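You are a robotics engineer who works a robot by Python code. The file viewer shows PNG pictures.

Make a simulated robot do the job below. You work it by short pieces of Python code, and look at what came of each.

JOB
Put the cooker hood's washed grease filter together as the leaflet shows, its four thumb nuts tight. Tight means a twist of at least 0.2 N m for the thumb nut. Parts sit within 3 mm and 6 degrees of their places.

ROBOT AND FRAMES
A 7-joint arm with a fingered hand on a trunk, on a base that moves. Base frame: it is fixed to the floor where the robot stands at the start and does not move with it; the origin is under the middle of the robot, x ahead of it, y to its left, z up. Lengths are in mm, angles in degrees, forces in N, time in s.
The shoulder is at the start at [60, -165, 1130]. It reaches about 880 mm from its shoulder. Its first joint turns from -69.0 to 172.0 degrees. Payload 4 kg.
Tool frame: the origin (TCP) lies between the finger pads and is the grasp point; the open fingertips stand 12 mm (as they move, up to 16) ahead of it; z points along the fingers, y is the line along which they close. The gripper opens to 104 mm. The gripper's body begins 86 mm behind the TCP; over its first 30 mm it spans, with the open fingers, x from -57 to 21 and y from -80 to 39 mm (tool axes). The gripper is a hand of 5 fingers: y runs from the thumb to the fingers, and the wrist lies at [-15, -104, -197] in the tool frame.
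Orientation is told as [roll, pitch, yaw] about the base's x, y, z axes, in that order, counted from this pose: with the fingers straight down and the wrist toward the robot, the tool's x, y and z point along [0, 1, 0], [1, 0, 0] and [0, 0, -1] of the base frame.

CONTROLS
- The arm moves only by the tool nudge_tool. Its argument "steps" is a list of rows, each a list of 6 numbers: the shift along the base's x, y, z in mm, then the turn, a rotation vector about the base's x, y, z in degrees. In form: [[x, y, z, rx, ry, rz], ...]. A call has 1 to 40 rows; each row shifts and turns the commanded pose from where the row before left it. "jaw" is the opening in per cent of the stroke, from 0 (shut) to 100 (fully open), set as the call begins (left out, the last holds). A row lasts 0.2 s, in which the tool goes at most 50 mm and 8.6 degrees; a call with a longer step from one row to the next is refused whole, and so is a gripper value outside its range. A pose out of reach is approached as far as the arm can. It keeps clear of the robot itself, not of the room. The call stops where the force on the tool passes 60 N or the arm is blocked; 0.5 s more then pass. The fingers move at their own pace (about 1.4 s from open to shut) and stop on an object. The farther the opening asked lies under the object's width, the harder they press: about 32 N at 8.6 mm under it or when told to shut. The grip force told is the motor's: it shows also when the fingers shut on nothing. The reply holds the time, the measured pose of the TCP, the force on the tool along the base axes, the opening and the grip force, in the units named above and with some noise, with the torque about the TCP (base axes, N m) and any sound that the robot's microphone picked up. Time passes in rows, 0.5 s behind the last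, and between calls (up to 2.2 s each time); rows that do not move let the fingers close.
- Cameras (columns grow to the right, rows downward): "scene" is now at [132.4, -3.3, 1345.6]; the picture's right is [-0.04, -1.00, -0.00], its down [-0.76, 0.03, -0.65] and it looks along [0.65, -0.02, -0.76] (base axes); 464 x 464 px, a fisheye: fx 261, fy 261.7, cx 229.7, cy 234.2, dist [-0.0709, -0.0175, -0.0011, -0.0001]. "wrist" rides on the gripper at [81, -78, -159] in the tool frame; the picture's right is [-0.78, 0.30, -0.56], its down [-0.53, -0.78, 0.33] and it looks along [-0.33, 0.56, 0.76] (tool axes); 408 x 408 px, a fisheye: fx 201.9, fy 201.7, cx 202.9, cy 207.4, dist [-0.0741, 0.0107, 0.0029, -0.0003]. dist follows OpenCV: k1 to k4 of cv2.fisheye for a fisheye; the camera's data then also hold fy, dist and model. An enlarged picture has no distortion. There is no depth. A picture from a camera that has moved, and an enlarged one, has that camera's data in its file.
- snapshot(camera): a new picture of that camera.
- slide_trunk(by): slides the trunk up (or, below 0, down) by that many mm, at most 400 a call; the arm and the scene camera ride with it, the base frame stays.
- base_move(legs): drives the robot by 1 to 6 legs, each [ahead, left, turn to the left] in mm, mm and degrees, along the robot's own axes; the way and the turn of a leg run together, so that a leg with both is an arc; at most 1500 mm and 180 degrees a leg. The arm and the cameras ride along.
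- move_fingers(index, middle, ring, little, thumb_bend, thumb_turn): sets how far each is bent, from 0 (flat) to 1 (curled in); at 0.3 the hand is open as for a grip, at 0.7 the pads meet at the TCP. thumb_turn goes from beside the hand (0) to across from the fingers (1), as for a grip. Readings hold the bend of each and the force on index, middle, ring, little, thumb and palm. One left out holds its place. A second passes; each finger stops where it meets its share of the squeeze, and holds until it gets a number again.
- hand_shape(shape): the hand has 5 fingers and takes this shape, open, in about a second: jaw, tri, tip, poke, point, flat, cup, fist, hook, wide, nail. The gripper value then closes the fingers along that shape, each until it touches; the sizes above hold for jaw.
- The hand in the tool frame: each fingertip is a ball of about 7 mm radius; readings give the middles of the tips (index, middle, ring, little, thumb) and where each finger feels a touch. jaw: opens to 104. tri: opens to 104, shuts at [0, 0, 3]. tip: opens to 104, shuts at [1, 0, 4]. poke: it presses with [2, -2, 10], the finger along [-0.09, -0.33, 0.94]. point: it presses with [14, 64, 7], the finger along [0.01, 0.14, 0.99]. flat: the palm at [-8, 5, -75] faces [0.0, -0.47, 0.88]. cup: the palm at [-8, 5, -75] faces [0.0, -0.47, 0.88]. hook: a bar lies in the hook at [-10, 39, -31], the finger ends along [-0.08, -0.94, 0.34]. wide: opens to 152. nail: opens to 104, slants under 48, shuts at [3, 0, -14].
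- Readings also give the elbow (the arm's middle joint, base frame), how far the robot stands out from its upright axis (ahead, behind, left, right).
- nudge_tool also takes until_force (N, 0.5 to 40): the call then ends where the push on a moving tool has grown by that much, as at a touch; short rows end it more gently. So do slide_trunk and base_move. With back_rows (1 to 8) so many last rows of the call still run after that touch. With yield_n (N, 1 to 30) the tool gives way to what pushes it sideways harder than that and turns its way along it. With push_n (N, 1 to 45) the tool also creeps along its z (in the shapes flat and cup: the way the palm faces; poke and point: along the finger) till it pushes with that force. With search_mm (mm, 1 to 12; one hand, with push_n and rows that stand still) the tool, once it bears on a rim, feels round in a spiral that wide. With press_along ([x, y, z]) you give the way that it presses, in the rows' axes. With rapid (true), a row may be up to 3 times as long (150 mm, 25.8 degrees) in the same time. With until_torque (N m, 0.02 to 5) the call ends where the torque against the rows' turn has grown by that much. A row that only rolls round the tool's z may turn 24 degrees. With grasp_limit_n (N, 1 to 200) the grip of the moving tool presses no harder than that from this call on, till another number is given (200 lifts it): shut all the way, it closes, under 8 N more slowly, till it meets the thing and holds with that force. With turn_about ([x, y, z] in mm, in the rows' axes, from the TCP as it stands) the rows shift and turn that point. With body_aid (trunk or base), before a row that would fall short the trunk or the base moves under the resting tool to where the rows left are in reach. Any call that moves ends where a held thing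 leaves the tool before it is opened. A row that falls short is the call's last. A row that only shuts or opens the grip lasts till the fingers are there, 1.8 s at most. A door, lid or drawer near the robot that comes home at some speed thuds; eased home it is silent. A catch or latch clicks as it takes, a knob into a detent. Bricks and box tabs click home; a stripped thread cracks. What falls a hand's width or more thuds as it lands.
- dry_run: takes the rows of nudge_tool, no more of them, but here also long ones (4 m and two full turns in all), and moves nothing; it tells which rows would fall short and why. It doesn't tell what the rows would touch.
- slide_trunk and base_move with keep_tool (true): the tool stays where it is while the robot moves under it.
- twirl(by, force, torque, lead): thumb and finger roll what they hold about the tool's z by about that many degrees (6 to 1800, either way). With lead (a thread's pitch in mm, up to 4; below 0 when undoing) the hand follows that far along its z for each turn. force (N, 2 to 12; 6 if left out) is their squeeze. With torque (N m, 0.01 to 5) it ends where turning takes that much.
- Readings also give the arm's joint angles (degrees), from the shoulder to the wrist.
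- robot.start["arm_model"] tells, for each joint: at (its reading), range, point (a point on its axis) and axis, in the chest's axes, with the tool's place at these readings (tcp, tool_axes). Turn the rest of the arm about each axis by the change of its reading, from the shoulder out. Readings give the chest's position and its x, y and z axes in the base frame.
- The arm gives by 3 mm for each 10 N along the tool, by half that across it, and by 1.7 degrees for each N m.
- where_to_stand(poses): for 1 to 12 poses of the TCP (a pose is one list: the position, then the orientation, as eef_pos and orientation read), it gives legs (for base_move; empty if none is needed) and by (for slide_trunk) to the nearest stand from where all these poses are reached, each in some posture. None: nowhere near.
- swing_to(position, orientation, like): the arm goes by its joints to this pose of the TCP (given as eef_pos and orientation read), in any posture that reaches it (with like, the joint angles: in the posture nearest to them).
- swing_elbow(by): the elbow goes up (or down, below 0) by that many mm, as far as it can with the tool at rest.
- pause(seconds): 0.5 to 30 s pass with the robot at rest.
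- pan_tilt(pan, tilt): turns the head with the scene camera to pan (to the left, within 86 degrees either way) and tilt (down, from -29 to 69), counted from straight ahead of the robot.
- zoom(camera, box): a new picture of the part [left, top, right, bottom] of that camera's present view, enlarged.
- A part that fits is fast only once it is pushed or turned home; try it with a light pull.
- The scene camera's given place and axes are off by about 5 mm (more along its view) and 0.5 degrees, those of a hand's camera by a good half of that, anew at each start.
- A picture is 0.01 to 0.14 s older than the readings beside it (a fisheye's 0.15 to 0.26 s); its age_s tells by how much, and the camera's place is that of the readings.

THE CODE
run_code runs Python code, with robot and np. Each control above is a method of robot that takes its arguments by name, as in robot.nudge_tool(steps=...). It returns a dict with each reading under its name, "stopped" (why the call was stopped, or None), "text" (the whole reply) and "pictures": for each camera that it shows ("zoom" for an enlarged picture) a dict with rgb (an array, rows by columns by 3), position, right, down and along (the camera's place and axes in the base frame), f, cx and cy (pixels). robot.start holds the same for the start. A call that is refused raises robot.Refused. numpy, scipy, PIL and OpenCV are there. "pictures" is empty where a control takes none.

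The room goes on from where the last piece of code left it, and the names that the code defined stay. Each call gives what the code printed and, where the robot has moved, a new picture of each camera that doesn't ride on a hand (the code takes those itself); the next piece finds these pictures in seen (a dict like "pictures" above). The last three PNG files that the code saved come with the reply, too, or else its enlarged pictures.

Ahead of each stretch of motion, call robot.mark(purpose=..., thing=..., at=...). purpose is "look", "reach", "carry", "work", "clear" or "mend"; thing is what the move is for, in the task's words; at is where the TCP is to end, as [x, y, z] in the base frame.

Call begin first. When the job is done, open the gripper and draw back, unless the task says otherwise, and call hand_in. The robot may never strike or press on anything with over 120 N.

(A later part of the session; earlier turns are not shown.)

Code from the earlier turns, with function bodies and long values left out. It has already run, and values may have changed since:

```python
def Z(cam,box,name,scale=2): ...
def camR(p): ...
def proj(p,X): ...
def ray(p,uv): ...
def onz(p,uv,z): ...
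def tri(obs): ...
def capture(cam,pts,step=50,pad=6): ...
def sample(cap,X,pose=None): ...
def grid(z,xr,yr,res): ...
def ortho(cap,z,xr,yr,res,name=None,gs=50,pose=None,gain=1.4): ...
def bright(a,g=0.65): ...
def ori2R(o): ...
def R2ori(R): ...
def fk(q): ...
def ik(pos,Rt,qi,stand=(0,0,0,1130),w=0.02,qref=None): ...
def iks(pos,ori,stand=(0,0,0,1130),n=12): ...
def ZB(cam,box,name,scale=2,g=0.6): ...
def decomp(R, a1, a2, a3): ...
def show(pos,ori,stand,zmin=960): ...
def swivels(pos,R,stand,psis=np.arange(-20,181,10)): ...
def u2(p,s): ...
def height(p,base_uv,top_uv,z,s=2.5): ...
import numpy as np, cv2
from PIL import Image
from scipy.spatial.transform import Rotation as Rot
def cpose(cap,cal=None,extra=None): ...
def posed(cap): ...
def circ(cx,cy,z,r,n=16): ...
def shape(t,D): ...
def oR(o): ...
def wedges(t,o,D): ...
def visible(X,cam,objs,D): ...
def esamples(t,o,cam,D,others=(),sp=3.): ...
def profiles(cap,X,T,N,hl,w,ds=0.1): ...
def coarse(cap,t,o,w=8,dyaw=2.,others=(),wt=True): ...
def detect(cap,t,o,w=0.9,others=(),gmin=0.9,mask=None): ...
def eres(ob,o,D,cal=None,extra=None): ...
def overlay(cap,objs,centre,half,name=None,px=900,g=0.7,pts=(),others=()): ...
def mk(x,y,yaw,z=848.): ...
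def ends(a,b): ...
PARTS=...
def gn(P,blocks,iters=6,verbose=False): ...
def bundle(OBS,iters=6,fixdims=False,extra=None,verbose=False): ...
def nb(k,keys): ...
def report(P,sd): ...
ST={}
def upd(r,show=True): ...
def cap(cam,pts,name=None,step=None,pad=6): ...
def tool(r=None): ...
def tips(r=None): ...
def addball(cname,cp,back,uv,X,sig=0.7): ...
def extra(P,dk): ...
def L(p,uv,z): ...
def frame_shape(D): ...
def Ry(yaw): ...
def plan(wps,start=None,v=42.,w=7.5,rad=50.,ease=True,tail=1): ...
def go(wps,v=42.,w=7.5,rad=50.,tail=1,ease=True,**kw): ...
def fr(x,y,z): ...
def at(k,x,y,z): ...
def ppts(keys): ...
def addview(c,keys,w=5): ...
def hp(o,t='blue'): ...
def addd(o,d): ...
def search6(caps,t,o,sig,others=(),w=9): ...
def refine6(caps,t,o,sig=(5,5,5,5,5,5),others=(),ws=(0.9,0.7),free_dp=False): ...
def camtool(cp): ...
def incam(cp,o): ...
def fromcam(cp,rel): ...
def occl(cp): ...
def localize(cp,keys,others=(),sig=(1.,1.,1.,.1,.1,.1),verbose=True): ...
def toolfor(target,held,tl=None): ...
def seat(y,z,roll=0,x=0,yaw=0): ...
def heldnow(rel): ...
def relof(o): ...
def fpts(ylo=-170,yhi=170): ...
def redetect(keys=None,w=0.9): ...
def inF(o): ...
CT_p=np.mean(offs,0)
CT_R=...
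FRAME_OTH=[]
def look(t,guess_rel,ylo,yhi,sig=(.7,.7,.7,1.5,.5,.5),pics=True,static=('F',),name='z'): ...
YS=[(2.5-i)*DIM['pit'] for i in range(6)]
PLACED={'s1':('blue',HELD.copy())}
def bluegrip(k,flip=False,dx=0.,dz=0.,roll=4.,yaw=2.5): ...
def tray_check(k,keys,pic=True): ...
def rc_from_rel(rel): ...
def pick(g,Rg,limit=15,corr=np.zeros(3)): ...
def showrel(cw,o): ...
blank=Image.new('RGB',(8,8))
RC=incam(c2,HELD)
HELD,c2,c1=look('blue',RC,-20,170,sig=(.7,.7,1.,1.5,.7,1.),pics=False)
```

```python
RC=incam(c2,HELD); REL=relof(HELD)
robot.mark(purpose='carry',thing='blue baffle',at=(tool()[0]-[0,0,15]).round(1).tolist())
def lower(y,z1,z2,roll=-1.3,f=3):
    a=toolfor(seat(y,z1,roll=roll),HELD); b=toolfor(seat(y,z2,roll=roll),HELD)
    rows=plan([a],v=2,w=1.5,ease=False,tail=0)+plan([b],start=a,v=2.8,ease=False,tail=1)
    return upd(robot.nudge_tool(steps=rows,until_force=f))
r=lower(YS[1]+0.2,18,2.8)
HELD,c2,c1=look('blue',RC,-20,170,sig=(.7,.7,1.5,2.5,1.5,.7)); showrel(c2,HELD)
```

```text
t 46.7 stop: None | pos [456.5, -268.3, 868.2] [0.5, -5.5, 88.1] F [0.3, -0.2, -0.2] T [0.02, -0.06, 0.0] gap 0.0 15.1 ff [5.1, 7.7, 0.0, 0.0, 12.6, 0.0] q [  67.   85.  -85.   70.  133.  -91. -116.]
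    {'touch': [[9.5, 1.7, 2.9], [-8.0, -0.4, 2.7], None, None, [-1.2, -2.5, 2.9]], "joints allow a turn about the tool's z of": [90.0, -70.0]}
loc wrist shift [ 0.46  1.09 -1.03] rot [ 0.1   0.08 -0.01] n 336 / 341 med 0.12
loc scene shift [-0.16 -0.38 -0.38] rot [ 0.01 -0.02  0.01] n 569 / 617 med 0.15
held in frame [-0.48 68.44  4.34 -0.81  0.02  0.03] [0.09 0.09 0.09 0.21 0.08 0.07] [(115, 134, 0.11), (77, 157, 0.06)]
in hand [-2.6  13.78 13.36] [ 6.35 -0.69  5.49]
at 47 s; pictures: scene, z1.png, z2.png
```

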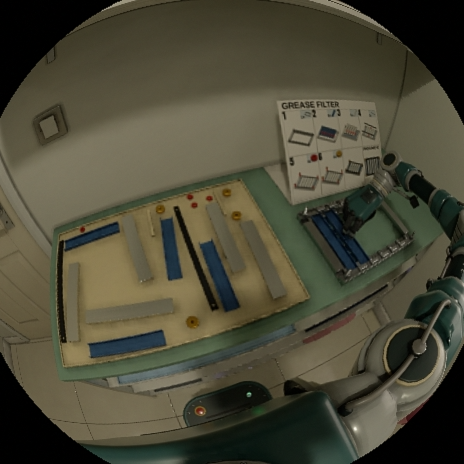

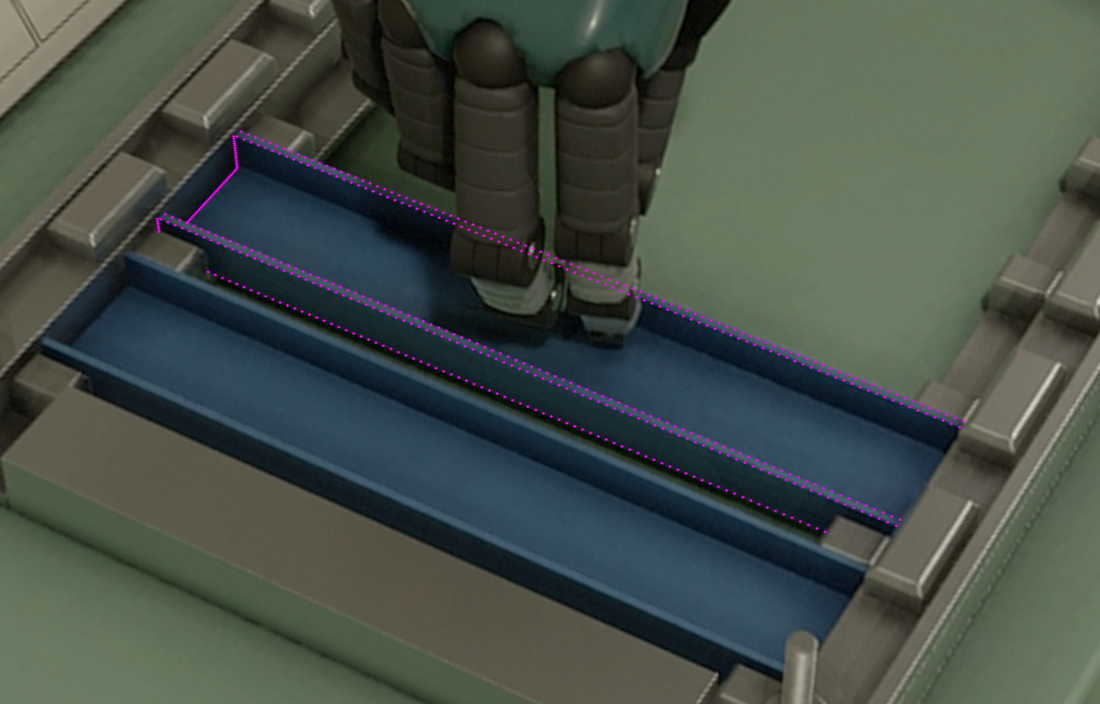

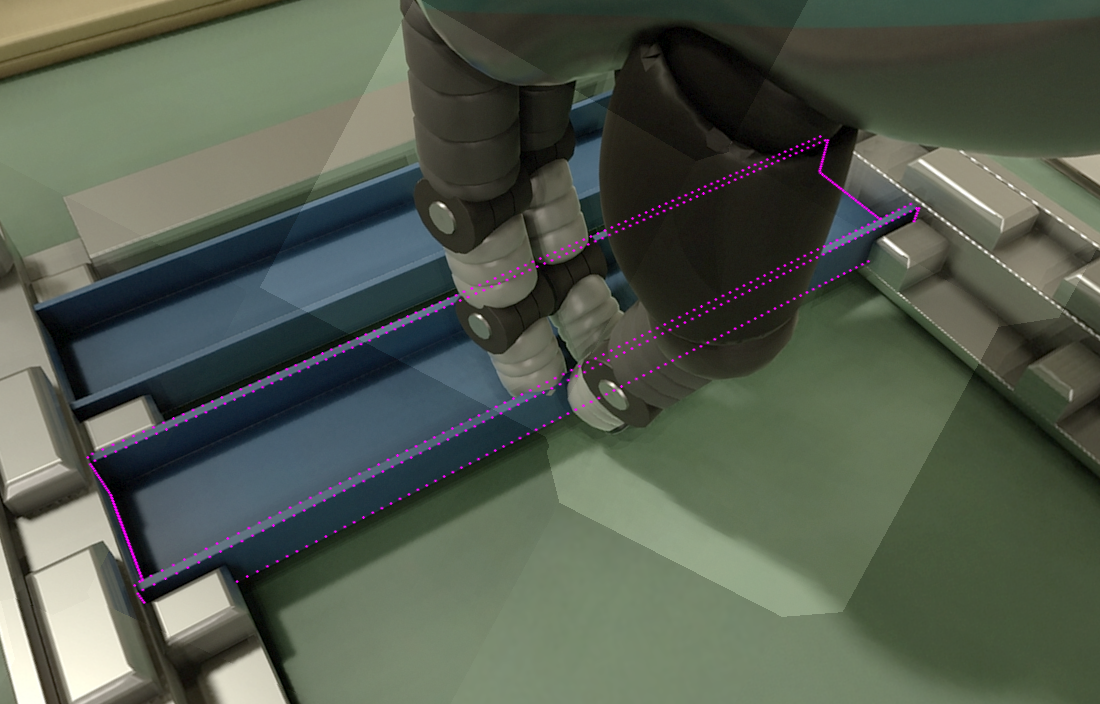

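```python
PLACED['s2']=('blue',HELD.copy()); FRAME_OTH.append(PLACED['s2'])
def release(thing,jaw=9):
    p,R=tool(); robot.mark(purpose='clear',thing=thing,at=(p+[0,0,70]).round(1).tolist())
    return upd(robot.nudge_tool(steps=[[0]*6],jaw=jaw))
def away(g,Rg,h=22,zc=945):
    p,R=tool(); d=(g-p); d[2]=0; d/=np.linalg.norm(d)
    return [(p+[0,0,25],R,5),(np.r_[(p+10*d)[:2],zc],None,40),(np.r_[(g-15*d)[:2],max(zc-10,g[2]+h+30)],Rg,45),(g+[0,0,h],Rg)]
g,Rg=bluegrip('B6',flip=True,dz=0.3); print(g,R2ori(Rg))
wps=away(g,Rg)
pt,Rt=toolfor(seat(YS[2],30,roll=-1),HELD)
print(robot.dry_run(steps=plan(wps))['text'][:100]); print(robot.dry_run(steps=plan(wps+[(g,Rg),(g+[0,0,80],Rg),(pt+[0,0,60],Rt),(pt-[0,0,25],Rt)],v=150,w=25))['text'][:300])
```

```text
[792.89 374.12 868.52] [-0.17 -4.   -4.91]
every row is in reach
fingertips at the last pose, as now bent (base frame): [[800.0, 382.0, 887.0],
every row is in reach
fingertips at the last pose, as now bent (base frame): [[443.0, -307.0, 866.0], [460.0, -309.0, 866.0], [476.0, -324.0, 933.0], [488.0, -326.0, 938.0], [451.0, -320.0, 866.0]]
at 47 s; pictures: scene
```

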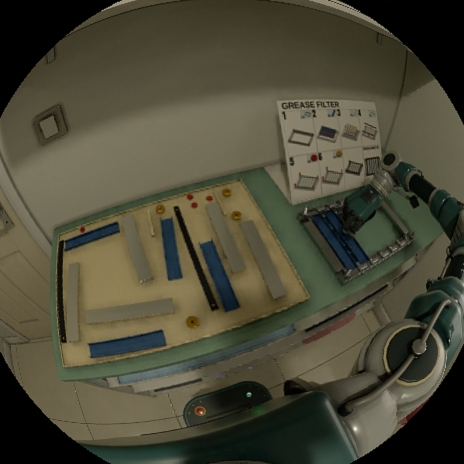

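```python
release('blue baffle')
robot.mark(purpose='reach',thing='blue baffle',at=g.round(1).tolist())
r=go(away(g,Rg),tail=2); print(r['elbow'])
cw,pc,Rc=tray_check('B6',['R2','W4','G5'])
print('off',pc-(g+[0,0,22]))
```

```text
t 48.0 stop: None | pos [456.6, -268.3, 868.0] [0.5, -5.5, 88.1] F [-0.4, -0.5, 0.3] T [0.0, 0.01, 0.03] gap 10.7 0.0 ff [0.0, 0.0, 0.1, 0.1, 0.1, 0.0] q [  67.   85.  -85.   70.  133.  -91. -116.]
    {'mean force': [0.19, 0.08, 0.24], "joints allow a turn about the tool's z of": [90.0, -70.0]}
t 53.6 stop: None | pos [793.8, 374.3, 891.4] [-0.1, -3.9, -4.8] F [0.7, 0.0, -0.4] T [-0.03, 0.01, 0.0] gap 11.0 0.0 ff [0.1, 0.0, 0.0, 0.0, 0.1, 0.0] q [ 78.  -4. -87.  69.  38. -76.  76.]
    {'mean force': [-0.19, -0.24, -0.11], "joints allow a turn about the tool's z of": [40.0, -100.0]}
[518.3, 87.5, 1094.4]
loc wrist shift [-1.65  2.92 -0.17] rot [-0.08 -0.08  0.06] n 282 / 290 med 0.1
tool by camera [791.73 377.37 891.15] reading [793.8 374.3 891.4]
off [-1.16  3.25  0.64]
at 54 s; pictures: scene, z1.png
```

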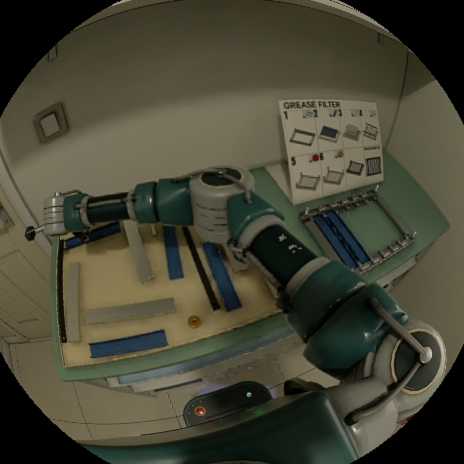

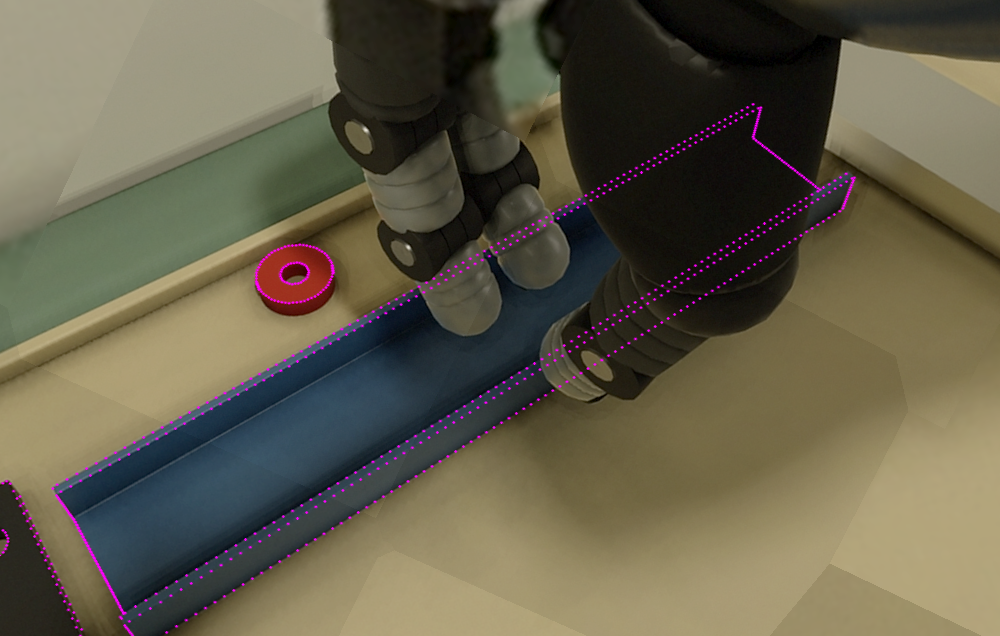

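```python
corr=(tool()[0]-pc)*[0.8,0.8,0.5]
r=pick(g,Rg,corr=corr)
RELB=(np.array([-1.,15.,13.4]),Rot.from_rotvec(np.radians([7,0,3.3])).as_matrix()@Ry(90).T)
def carry(t,rel,target,thing,dz,via=None,zc=950):
    global REL,RC,HELD
    REL=rel; RC=rc_from_rel(REL); HELD=heldnow(REL)
    pt,Rt=toolfor(target,HELD); p,R=tool(); d=pt-p; d[2]=0; d/=np.linalg.norm(d)
    robot.mark(purpose='carry',thing=thing,at=(pt-[0,0,dz]).round(1).tolist())
    wps=[(p+[0,0,18],R,6),(np.r_[(p+15*d)[:2],zc],R if via is None else via,50),(np.r_[(pt-10*d)[:2],zc+5],Rt,35),(pt,Rt)]
    txt=robot.dry_run(steps=plan(wps))['text']; assert txt.startswith('every row'),txt
    return go(wps,tail=3)
assert ST['finger_force']>8 and ST['finger_gap']<4
r=carry('blue',RELB,seat(YS[2],32,roll=-1),'blue baffle',28)
HELD,c2,c1=look('blue',RC,-70,130,sig=(1.5,1.5,1,2.5,1,1.5)); showrel(c2,HELD)
```

```text
t 54.9 stop: None | pos [793.2, 372.3, 867.6] [-0.2, -4.2, -5.1] F [-0.2, 0.1, 0.6] T [0.02, 0.0, 0.01] gap 11.0 0.1 ff [0.0, 0.1, 0.0, 0.0, 0.0, 0.0] q [ 76.  -4. -88.  68.  36. -75.  76.]
    {"joints allow a turn about the tool's z of": [40.0, -100.0]}
t 56.6 stop: None | pos [793.3, 372.1, 867.6] [-0.1, -4.3, -5.2] F [-1.1, -0.4, 2.0] T [0.02, -0.05, -0.02] gap 0.1 15.2 ff [12.4, 4.8, 0.1, 0.0, 12.6, 0.1] q [ 76.  -4. -88.  68.  35. -74.  77.]
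    {'mean force': [0.11, -0.21, 1.31], 'touch': [[8.1, 3.4, 6.6], [-8.7, 0.3, 2.9], None, None, [0.4, -2.0, 2.8]], "joints allow a turn about the tool's z of": [40.0, -100.0]}
t 62.8 stop: None | pos [454.2, -314.0, 897.2] [-0.4, -6.1, 86.1] F [0.3, 0.5, -0.5] T [-0.04, 0.02, 0.0] gap 0.0 15.0 ff [7.2, 6.4, 0.0, 0.1, 13.4, 0.1] q [  66.   83.  -78.   59.  131.  -99. -119.]
    {'mean force': [0.09, -0.04, -0.61], 'touch': [[9.7, 0.1, 2.7], [-9.9, 1.0, 3.7], None, None, [-0.1, -1.9, 2.6]], "joints allow a turn about the tool's z of": [100.0, -60.0]}
loc wrist shift [ 1.91  0.79 -0.34] rot [-0.02  0.04  0.01] n 387 / 405 med 0.12
loc scene shift [-0.81  0.04 -0.1 ] rot [ 0.05 -0.04  0.02] n 568 / 633 med 0.13
held in frame [ 2.22 23.23 31.4  -3.78  1.09  4.87] [0.06 0.09 0.08 0.2  0.08 0.07] [(157, 177, 0.09), (84, 169, 0.05)]
in hand [ 0.08 13.74 14.58] [ 9.87  1.42 -1.55]
at 63 s; pictures: scene, z1.png, z2.png
```

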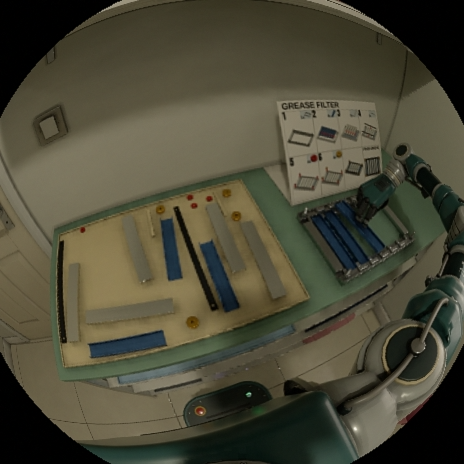

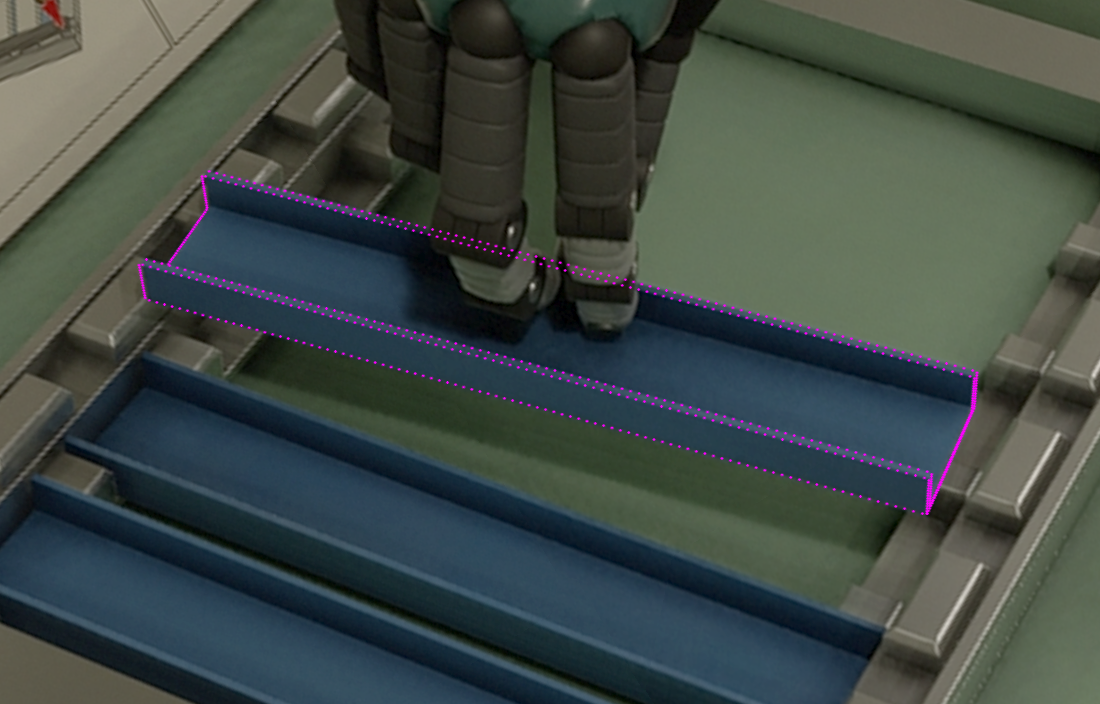

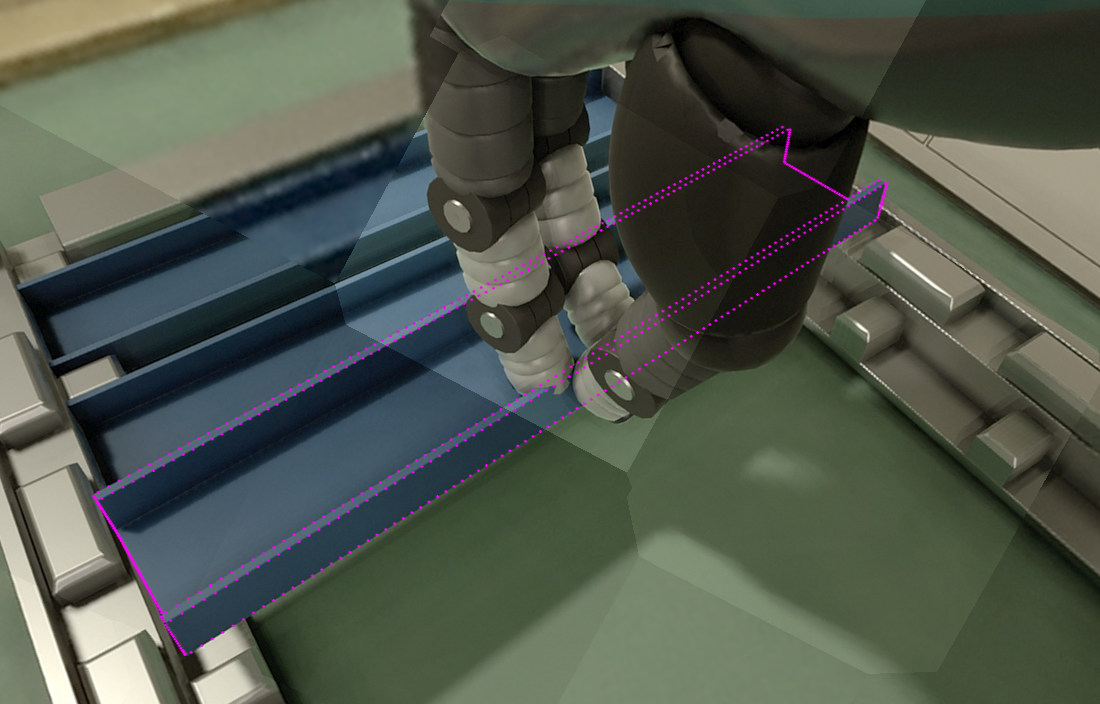

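```python
def align(t,y,z1,z2,ylo,yhi,roll=-2,x=0.,pics=False,tail=3):
    global RC,REL,HELD,c1,c2
    RC=incam(c2,HELD); REL=relof(HELD)
    a=toolfor(seat(y,z1,roll=roll,x=x),HELD); b=toolfor(seat(y,z2,roll=roll,x=x),HELD)
    rows=plan([a],v=3,w=2.5,ease=False,tail=0)+(plan([b],start=a,v=4,ease=False,tail=0) if z2!=z1 else [])+[[0]*6]*tail
    r=upd(robot.nudge_tool(steps=rows))
    HELD,c2,c1=look(t,RC,ylo,yhi,sig=(.7,.7,1.,1.5,.7,1.),pics=pics); showrel(c2,HELD)
    if not pics: blank.save('z1.png')
    RC=incam(c2,HELD); REL=relof(HELD)
align('blue',YS[2],28,20,-70,130,roll=-2.5)
```

```text
t 64.6 stop: None | pos [450.1, -313.4, 883.8] [-1.2, -7.3, 81.2] F [0.0, 0.1, -0.6] T [0.01, 0.06, -0.02] gap 0.0 14.9 ff [7.0, 6.3, 0.1, 0.1, 13.3, 0.1] q [  63.   85.  -78.   60.  136.  -95. -118.]
    {'mean force': [-0.14, -0.18, -0.64], 'touch': [[10.0, 0.3, 3.8], [-9.8, 1.0, 3.0], None, None, [0.4, -1.7, 2.6]], "joints allow a turn about the tool's z of": [100.0, -70.0]}
loc wrist shift [ 1.87  0.5  -1.21] rot [-0.03  0.04  0.02] n 380 / 387 med 0.14
loc scene shift [-0.71 -0.03  0.04] rot [ 0.04 -0.05  0.02] n 585 / 646 med 0.14
held in frame [-0.45 23.23 18.18 -2.59  0.32  0.02] [0.06 0.09 0.08 0.2  0.08 0.07] [(154, 173, 0.15), (84, 169, 0.05)]
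in hand [-0.02 13.71 14.63] [ 9.9   1.45 -1.54]
at 65 s; pictures: scene, z1.png
```

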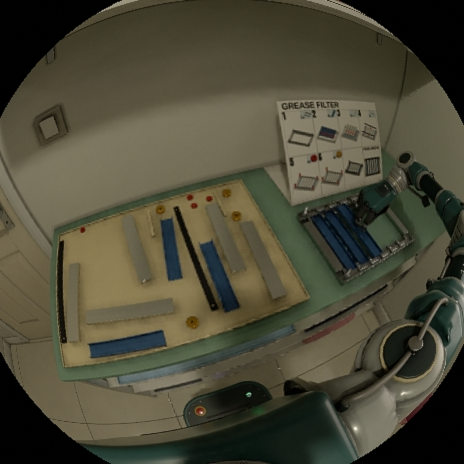

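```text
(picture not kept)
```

```python
r=lower(YS[2]+0.1,18.0,3.0,roll=-2.5)
HELD,c2,c1=look('blue',RC,-70,130,sig=(.7,.7,1.5,2.5,1.5,.7),pics=False); showrel(c2,HELD)
overlay(c1,[('blue',HELD)],HELD[:3],(125,80),'z1.png',1100,others=[PARTS['F']]+FRAME_OTH);
```

```text
t 66.4 stop: None | pos [450.6, -313.1, 867.4] [-1.5, -7.3, 81.2] F [1.0, -1.5, -0.5] T [0.0, 0.02, 0.01] gap 0.0 15.2 ff [6.8, 6.1, 0.1, 0.0, 14.2, 0.1] q [  61.   84.  -79.   59.  137.  -93. -120.]
    {'touch': [[8.5, -0.9, 2.4], [-10.0, 1.3, 2.8], None, None, [0.2, -1.9, 3.7]], "joints allow a turn about the tool's z of": [100.0, -70.0]}
loc wrist shift [ 1.81  2.   -1.53] rot [-0.03  0.08  0.06] n 365 / 368 med 0.15
loc scene shift [-0.66  0.07  0.32] rot [ 0.02 -0.05  0.02] n 593 / 650 med 0.14
held in frame [-0.46 23.33  4.39 -1.3  -0.14  0.12] [0.08 0.09 0.1  0.2  0.09 0.08] [(115, 133, 0.08), (81, 163, 0.09)]
in hand [ 0.63 14.07 13.93] [ 8.4   1.41 -1.6 ]
at 66 s; pictures: scene, z1.png
```

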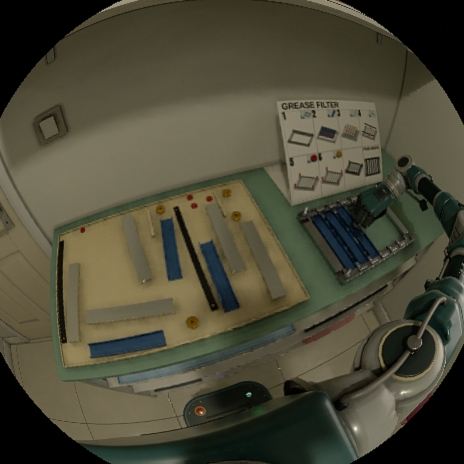

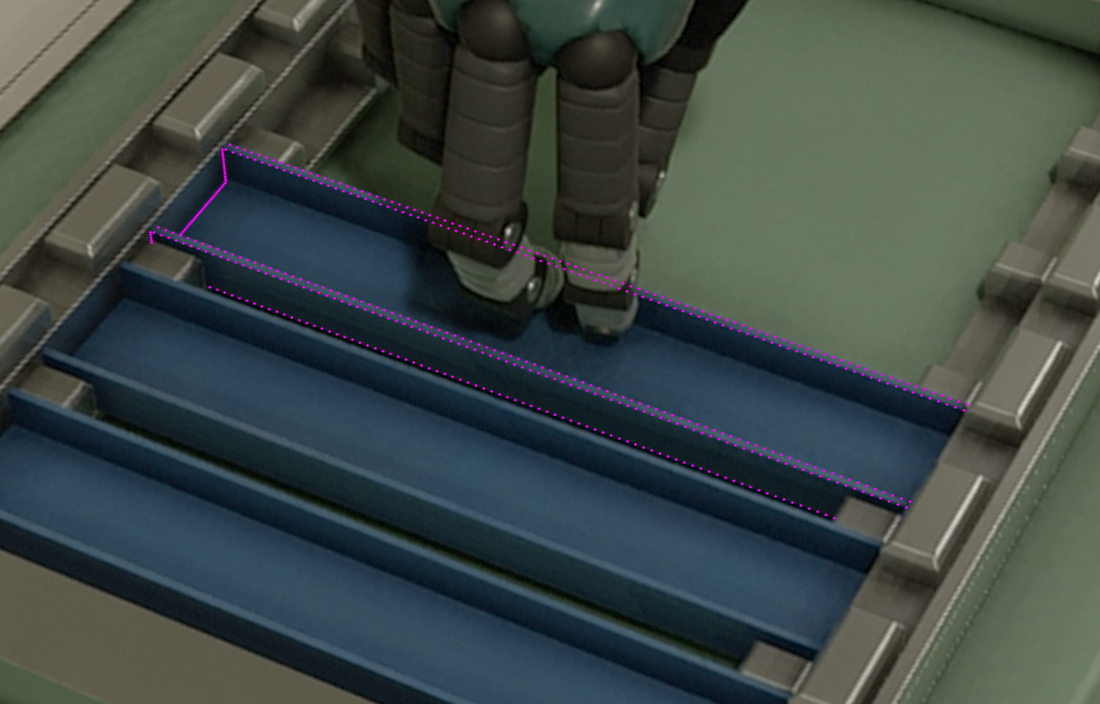

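```python
PLACED['s3']=('blue',HELD.copy()); FRAME_OTH.append(PLACED['s3'])
def bluegripL(k,flip=False,dx=0.,dz=0.,roll=0.,yaw=1.5):
    o=PARTS[k][1].copy()
    if flip: o[5]+=180
    R=Rot.from_euler('z',o[5],degrees=True).as_matrix()
    return o[:3]+R@np.array([dx,16.3,12.6+dz]), R@Rot.from_euler('x',roll,degrees=True).as_matrix()@Ry(90+yaw)
g,Rg=bluegripL('B5',flip=True); print(g,R2ori(Rg))
print(robot.dry_run(steps=plan(away(g,Rg)+[(g,Rg)]))['text'][:400])
show(g,R2ori(Rg),(150,260,-7.2,1165))
g2,Rg2=bluegrip('B5'); print(g2,R2ori(Rg2))
print(robot.dry_run(steps=plan(away(g2,Rg2)+[(g2,Rg2)]))['text'][:400])
show(g2,R2ori(Rg2),(150,260,-7.2,1165))
```

```text
[486.82 358.97 869.02] [ 0.    0.   -9.34]
would fall short: row 11, 12, 13, 14, 15, 16, 17, 18, 19 (row 11: joint 4 at its end (1 is at the shoulder); short by 26.0 mm and 4.0 degrees; another posture of the arm reaches the last pose; with body_aid the robot looks for a place from which the rows are in reach)
fingertips at the last pose, as now bent (base frame): [[493.0, 367.0, 866.0], [490.0, 348.0, 866.0], [478.0, 335.0, 936.0], [475.0
[486.82 358.97 869.02] [ 0.    0.   -9.34] d=349
     80 [  73.    0.  -99.  123.   39. -112.  120.] 3 [ 511.   68. 1064.]
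     100 [  90.   -4. -109.  123.   52. -100.  133.] 15 [ 527.   91. 1157.]
     120 [ 105.  -11. -117.  123.   61.  -84.  143.] 12 [ 515.  131. 1245.]
     140 [ 121.  -20. -124.  123.   67.  -68.  151.] 3 [ 477.  185. 1316.]
[487.12 358.92 868.22] [ -0.17  -4.   171.67]
every row is in reach
fingertips at the last pose, as now bent (base frame): [[481.0, 350.0, 866.0], [484.0, 369.0, 866.0], [500.0, 381.0, 935.0], [503.0, 393.0, 940.0], [494.0, 357.0, 867.0]]
[487.12 358.92 868.22] [ -0.17  -4.   171.67] d=508
     60 [  61.    1.  -74.   87.  102. -105.  -91.] 10 [ 487.   63. 1005.]
     80 [ 74.   3. -90.  87. 115. -92. -95.] 23 [ 512.   50. 1073.]
     100 [  87.    1. -105.   87.  130.  -80. -103.] 24 [ 525.   58. 1145.]
     120 [ 100.   -4. -120.   87.  147.  -71. -114.] 17 [ 524.   87. 1212.]
at 66 s; pictures: scene
```

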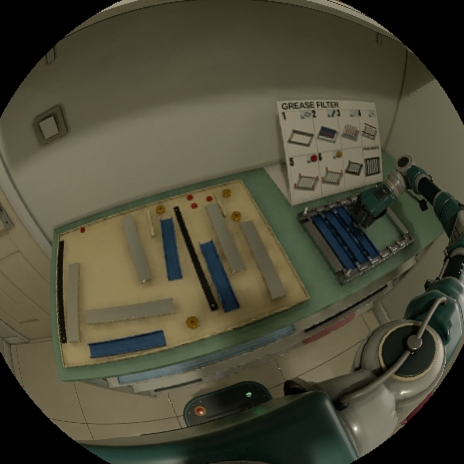

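```python
g,Rg=bluegrip('B5',dz=0.8,roll=5,yaw=2)
release('blue baffle')
robot.mark(purpose='reach',thing='blue baffle',at=g.round(1).tolist())
r=go(away(g,Rg),tail=2); print(r['elbow'])
cw,pc,Rc=tray_check('B5',['G4','N1'])
print('off',pc-(g+[0,0,22]))
```

```text
t 67.7 stop: None | pos [450.5, -312.7, 867.6] [-1.5, -7.3, 81.2] F [0.2, 0.2, -0.7] T [0.02, -0.02, 0.02] gap 9.6 0.0 ff [0.0, 0.0, 0.0, 0.0, 0.1, 0.0] q [  61.   84.  -79.   59.  137.  -93. -120.]
    {'mean force': [0.32, -0.39, -0.12], "joints allow a turn about the tool's z of": [100.0, -70.0]}
t 72.8 stop: None | pos [486.6, 358.2, 893.5] [-0.4, -5.1, 171.1] F [-0.7, -0.4, 0.1] T [-0.01, 0.02, -0.02] gap 11.4 0.0 ff [0.0, 0.0, 0.1, 0.0, 0.0, 0.1] q [ 76.   4. -88.  88. 118. -93. -93.]
    {'mean force': [0.11, -0.08, -0.06], "joints allow a turn about the tool's z of": [230.0, -100.0]}
[514.1, 47.6, 1083.4]
loc wrist shift [-1.22  0.18  0.51] rot [-0.05  0.06  0.  ] n 245 / 263 med 0.12
tool by camera [486.   360.13 893.28] reading [486.6 358.2 893.5]
off [-1.12  1.22  2.27]
at 73 s; pictures: scene, z1.png
```

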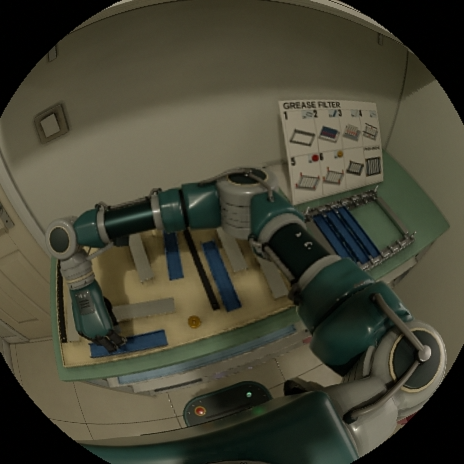

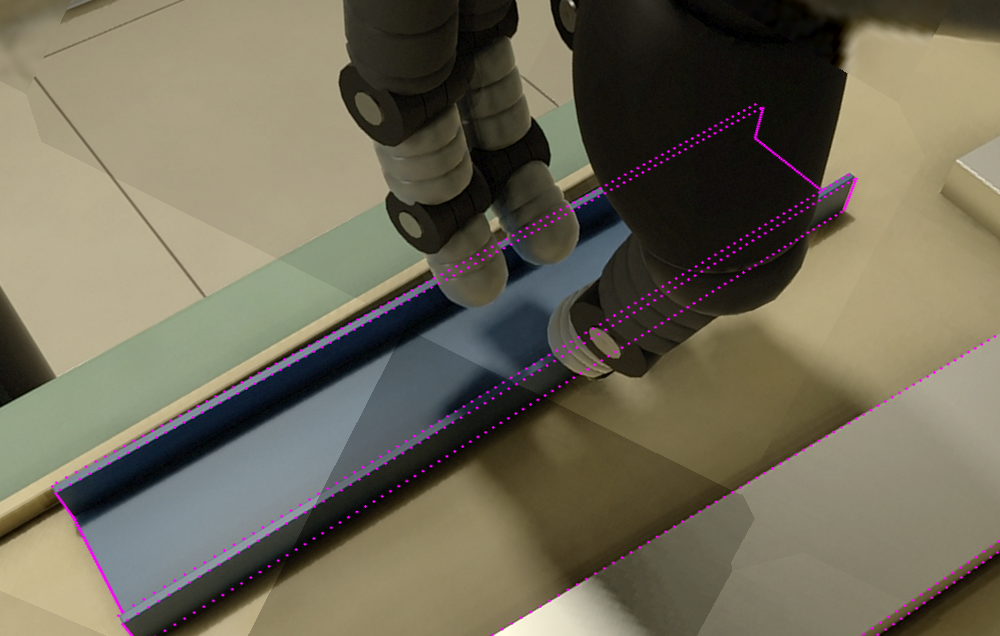

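```python
corr=(tool()[0]-pc)*[0.7,0.7,0.5]
r=pick(g,Rg,corr=corr)
assert ST['finger_force']>8 and ST['finger_gap']<4
RELB=(np.array([-1.,14.3,14.]),Rot.from_rotvec(np.radians([7.5,0,2.])).as_matrix()@Ry(90).T)
REL=RELB; RC=rc_from_rel(REL); HELD=heldnow(REL)
pt,Rt=toolfor(seat(YS[3],32,roll=-1),HELD); p,R=tool()
robot.mark(purpose='carry',thing='blue baffle',at=(pt-[0,0,28]).round(1).tolist())
step=Rot.from_euler('z',-7.2,degrees=True).apply([0,-175,0])
mid=np.r_[(pt-step)[:2],945]
wps=[(p+[0,0,18],R,6),(np.r_[p[:2]+[0,-15],950],R,50),(mid,Rt)]
txt=robot.dry_run(steps=plan(wps))['text']; assert txt.startswith('every row'),txt
r=go(wps,tail=0)
r=upd(robot.base_move(legs=[[0,-175,0]])); print(r['robot x, y, heading'])
r=go([(pt,Rt)],v=25,tail=3)
HELD,c2,c1=look('blue',RC,-120,90,sig=(1.5,1.5,1,2.5,1,2.)); showrel(c2,HELD)
```

```text
t 74.5 stop: None | pos [487.0, 356.6, 869.1] [-0.4, -5.0, 171.1] F [0.6, -0.2, 3.7] T [-0.01, -0.04, -0.02] gap 9.2 0.0 ff [0.0, 0.0, 0.0, 0.0, 3.6, 0.0] q [ 73.   4. -89.  87. 115. -92. -95.]
    {'touch': [None, None, None, None, [4.6, -15.3, 12.4]], "joints allow a turn about the tool's z of": [230.0, -100.0]}
t 75.6 stop: None | pos [488.3, 356.6, 867.9] [0.0, -5.2, 170.9] F [0.5, -0.1, 1.8] T [0.01, 0.04, 0.02] gap 0.0 14.5 ff [9.0, 6.4, 0.1, 0.0, 13.4, 0.1] q [ 73.   3. -89.  86. 115. -93. -95.]
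    {'mean force': [0.73, -0.26, 3.18], 'touch': [[8.3, 3.8, 5.4], [-8.6, 1.4, 3.5], None, None, [0.0, 0.1, 3.1]], "joints allow a turn about the tool's z of": [230.0, -100.0]}
t 79.9 stop: None | pos [469.7, -182.7, 943.3] [-0.2, -6.1, 85.0] F [0.2, -0.1, -0.6] T [-0.01, 0.0, -0.01] gap 0.0 15.3 ff [6.4, 7.3, 0.1, 0.1, 13.5, 0.1] q [ 65.  91. -72.  92. 133. -85. -96.]
    {'touch': [[8.1, 1.6, 3.0], [-7.9, 1.7, 2.7], None, None, [-0.6, 0.4, 2.9]], "joints allow a turn about the tool's z of": [190.0, -100.0]}
t 82.2 stop: None | pos [448.1, -354.7, 944.6] [-0.1, -6.2, 85.0] F [0.9, 0.7, -0.3] T [0.0, 0.02, 0.0] gap 0.0 15.0 ff [5.8, 8.2, 0.0, 0.0, 13.6, 0.0] q [ 65.  91. -72.  92. 134. -86. -96.]
    {'touch': [[8.5, 2.5, 2.6], [-6.7, 0.9, 3.6], None, None, [0.1, -1.7, 2.8]]}
[129.8, 87.0, -6.9]
t 83.6 stop: None | pos [446.6, -357.9, 897.7] [-0.1, -6.5, 84.5] F [-0.4, 0.3, -0.3] T [-0.04, 0.02, 0.0] gap 0.0 15.0 ff [6.1, 7.1, 0.1, 0.0, 13.1, 0.0] q [  61.   90.  -75.   90.  134.  -80. -101.]
    {'mean force': [0.11, 0.11, -0.69], 'touch': [[10.0, 2.3, 3.2], [-9.4, 1.4, 2.9], None, None, [0.2, 0.1, 2.8]], "joints allow a turn about the tool's z of": [80.0, -100.0]}
loc wrist shift [ 2.24  1.81 -0.82] rot [-0.    0.04 -0.01] n 399 / 420 med 0.14
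loc scene shift [-0.14 -0.15 -0.22] rot [ 0.04 -0.05  0.01] n 599 / 626 med 0.12
held in frame [  1.89 -20.68  33.29  -1.2   -0.04  -0.26] [0.06 0.07 0.08 0.22 0.07 0.05] [(155, 178, 0.1), (78, 163, 0.05)]
in hand [-1.06 15.31 13.01] [ 7.54 -0.02  2.11]
at 84 s; pictures: scene, z1.png, z2.png
```

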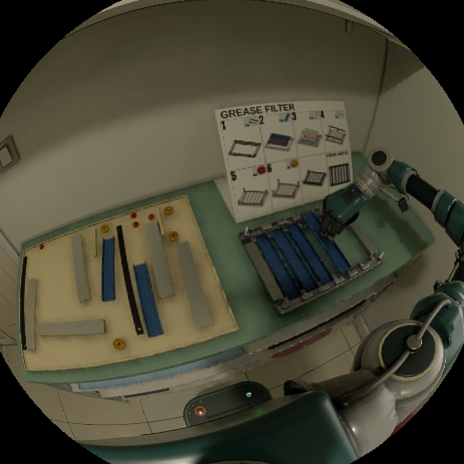

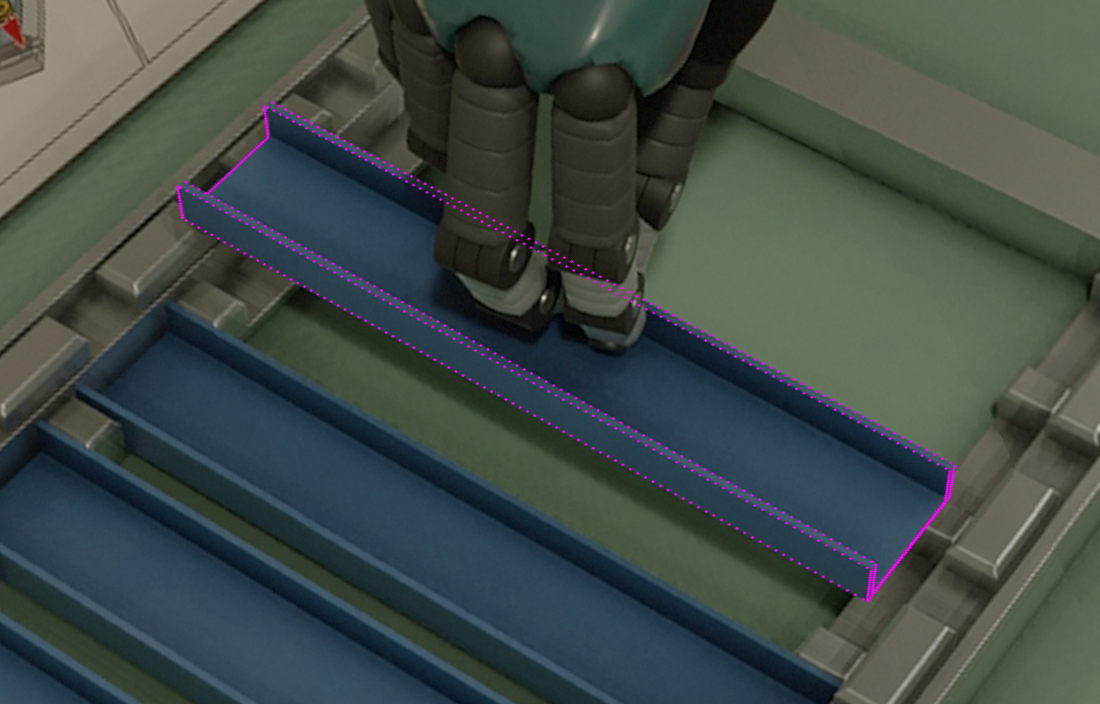

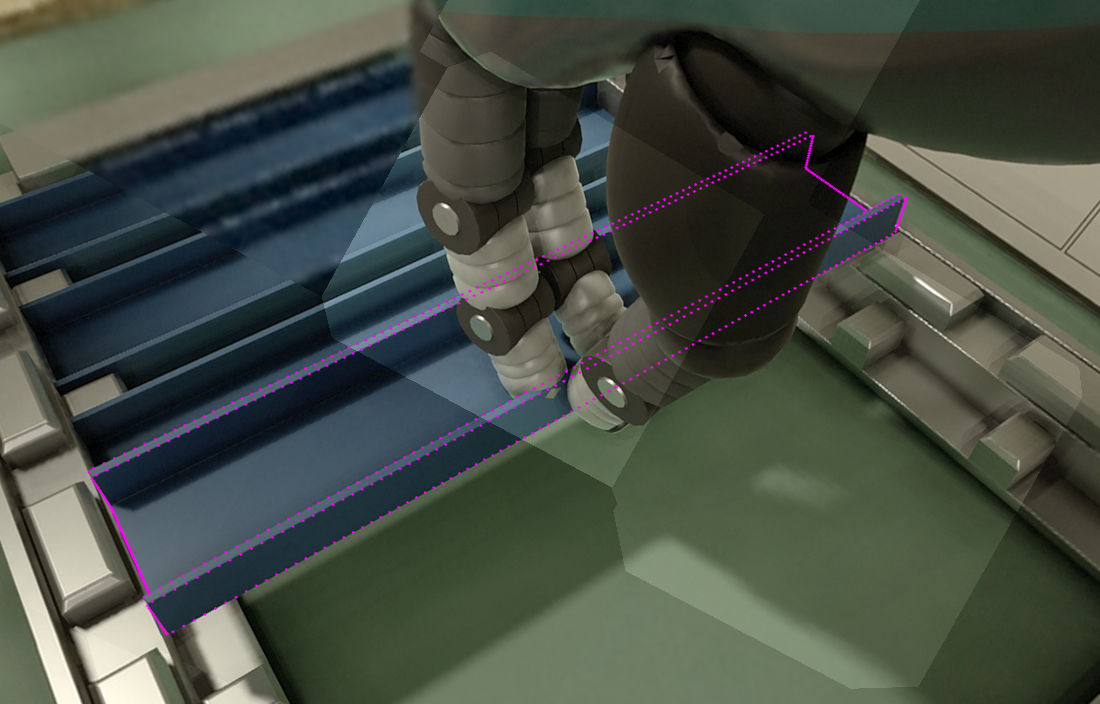

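```python
align('blue',YS[3],28,20.5,-120,90,roll=-1.5)
def ok(o,y,tx=0.8,ty=1.3,tyaw=0.6):
    f=inF(o); return abs(f[0])<tx and abs(f[1]-y)<ty and abs(f[5])<tyaw
if ok(HELD,YS[3]):
    r=lower(YS[3]+0.1,18.5,3.0,roll=-1.5)
    HELD,c2,c1=look('blue',RC,-120,90,sig=(.7,.7,1.5,2.5,1.5,.7),pics=False); showrel(c2,HELD)
    overlay(c1,[('blue',HELD)],HELD[:3],(125,80),'z1.png',1100,others=[PARTS['F']]+FRAME_OTH);
```

```text
t 85.1 stop: None | pos [445.5, -360.8, 883.1] [-0.1, -6.5, 84.5] F [0.6, -0.7, -1.5] T [-0.01, 0.01, -0.02] gap 0.0 15.4 ff [6.2, 7.2, 0.1, 0.0, 13.1, 0.0] q [  60.   90.  -76.   90.  134.  -79. -103.]
    {'mean force': [-0.08, -0.38, -0.74], 'touch': [[10.3, 2.6, 3.9], [-9.0, 1.3, 2.7], None, None, [-0.4, 0.6, 3.5]], "joints allow a turn about the tool's z of": [80.0, -100.0]}
loc wrist shift [ 1.76  1.61 -0.61] rot [-0.13  0.05 -0.04] n 380 / 385 med 0.13
loc scene shift [-0.33 -0.07 -0.29] rot [ 0.06 -0.05  0.01] n 598 / 629 med 0.13
held in frame [ -0.36 -22.65  19.75  -1.2   -0.04  -0.26] [0.06 0.08 0.08 0.22 0.08 0.06] [(157, 178, 0.12), (80, 163, 0.06)]
in hand [-1.25 15.34 13.12] [ 7.55 -0.06  2.16]
t 87.0 stop: None | pos [444.8, -359.6, 867.5] [-0.3, -5.8, 85.0] F [-0.5, 0.2, 1.5] T [0.01, 0.02, -0.04] gap 0.0 15.2 ff [7.1, 6.5, 0.1, 0.1, 12.5, 0.0] q [  58.   89.  -77.   89.  134.  -78. -104.]
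    {'touch': [[9.0, 2.9, 5.1], [-9.0, 0.9, 2.8], None, None, [0.2, 0.1, 3.3]], "joints allow a turn about the tool's z of": [70.0, -100.0]}
loc wrist shift [ 0.46  2.02 -0.45] rot [-0.01 -0.08 -0.03] n 370 / 374 med 0.14
loc scene shift [-0.16 -0.15 -0.3 ] rot [ 0.05 -0.05  0.01] n 622 / 647 med 0.12
held in frame [ -0.   -23.43   4.12  -0.74   0.     0.11] [0.09 0.09 0.1  0.23 0.09 0.07] [(112, 135, 0.07), (73, 156, 0.05)]
in hand [-1.21 15.35 12.93] [6.51 0.16 2.33]
at 87 s; pictures: scene, z1.png
```

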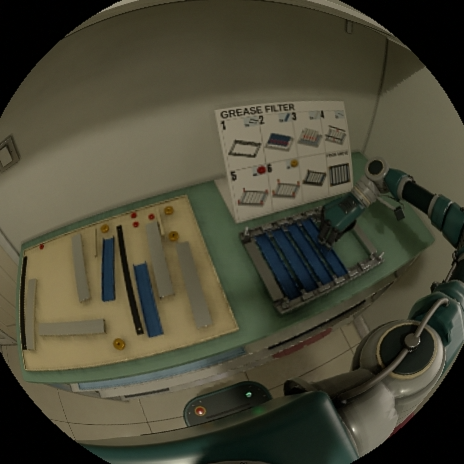

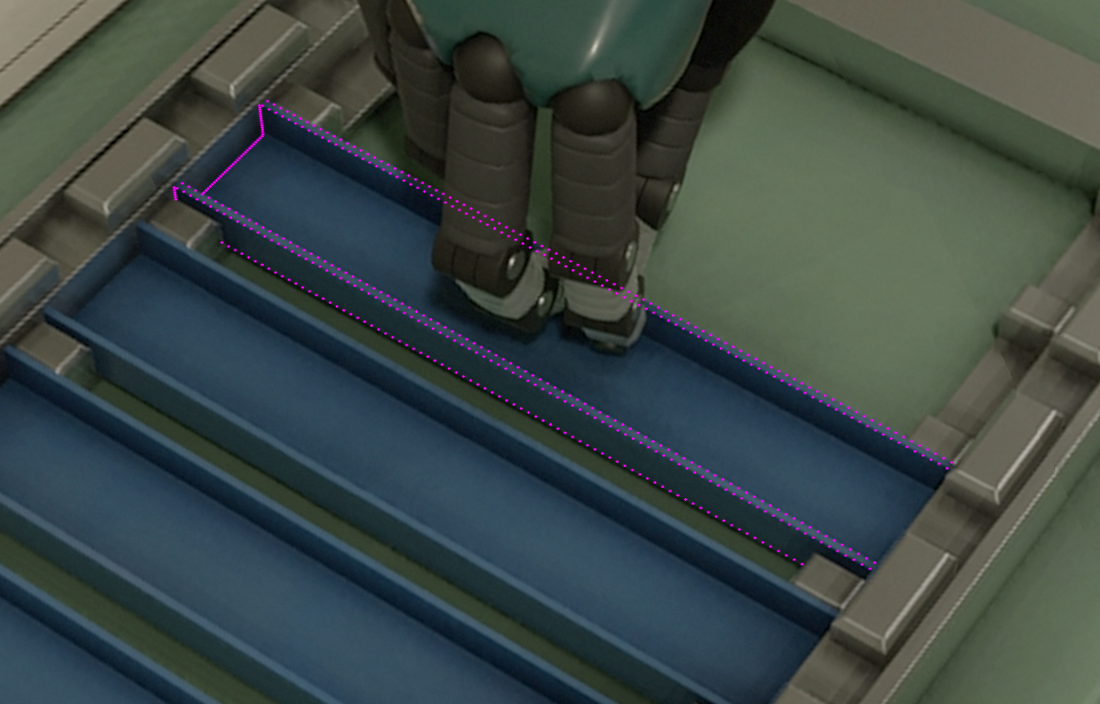

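```python
PLACED['s4']=('blue',HELD.copy()); FRAME_OTH.append(PLACED['s4'])
g,Rg=bluegripL('B2',roll=2,yaw=2,dz=-0.3); print(g,R2ori(Rg))
txt=robot.dry_run(steps=plan(away(g,Rg)+[(g,Rg)]))['text']; assert txt.startswith('every row'),txt
release('blue baffle')
robot.mark(purpose='reach',thing='blue baffle',at=g.round(1).tolist())
r=go(away(g,Rg),tail=2); print(r['elbow'],r['fingertips'])
cw,pc,Rc=tray_check('B2',['G3','R1','B1'])
print('off',pc-(g+[0,0,22]))
```

```text
[667.53 182.1  868.72] [-0.07 -2.   77.51]
t 88.3 stop: None | pos [444.8, -359.5, 867.1] [-0.3, -5.8, 85.0] F [0.5, 0.9, 0.8] T [0.01, 0.03, 0.02] gap 9.3 0.1 ff [0.4, 0.0, 0.0, 0.0, 0.0, 0.0] q [  58.   89.  -77.   89.  134.  -78. -105.]
    {'mean force': [-0.09, -0.14, 0.92], 'touch': [[6.9, 13.1, 11.1], None, None, None, None], "joints allow a turn about the tool's z of": [70.0, -100.0]}
t 92.7 stop: None | pos [668.9, 180.4, 890.1] [-0.1, -2.3, 77.6] F [-1.2, -0.7, 0.0] T [-0.01, 0.03, 0.01] gap 10.9 0.1 ff [0.1, 0.0, 0.0, 0.0, 0.0, 0.1] q [ 75.  16. -83.  83.  89. -54. -23.]
    {'mean force': [0.11, 0.26, 0.22], "joints allow a turn about the tool's z of": [180.0, -90.0]}
[477.4, -195.3, 1085.3] [[8.1, 11.0, 4.1], [-9.9, 12.1, 2.6], [-24.9, -6.8, -56.0], [-36.7, -9.2, -61.7], [-0.3, -11.6, 2.8]]
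loc wrist shift [-1.71  1.36  0.3 ] rot [ 0.14  0.05 -0.08] n 434 / 448 med 0.11
tool by camera [667.32 183.39 891.63] reading [668.9 180.4 890.1]
off [-0.21  1.29  0.91]
at 93 s; pictures: scene, z1.png
```

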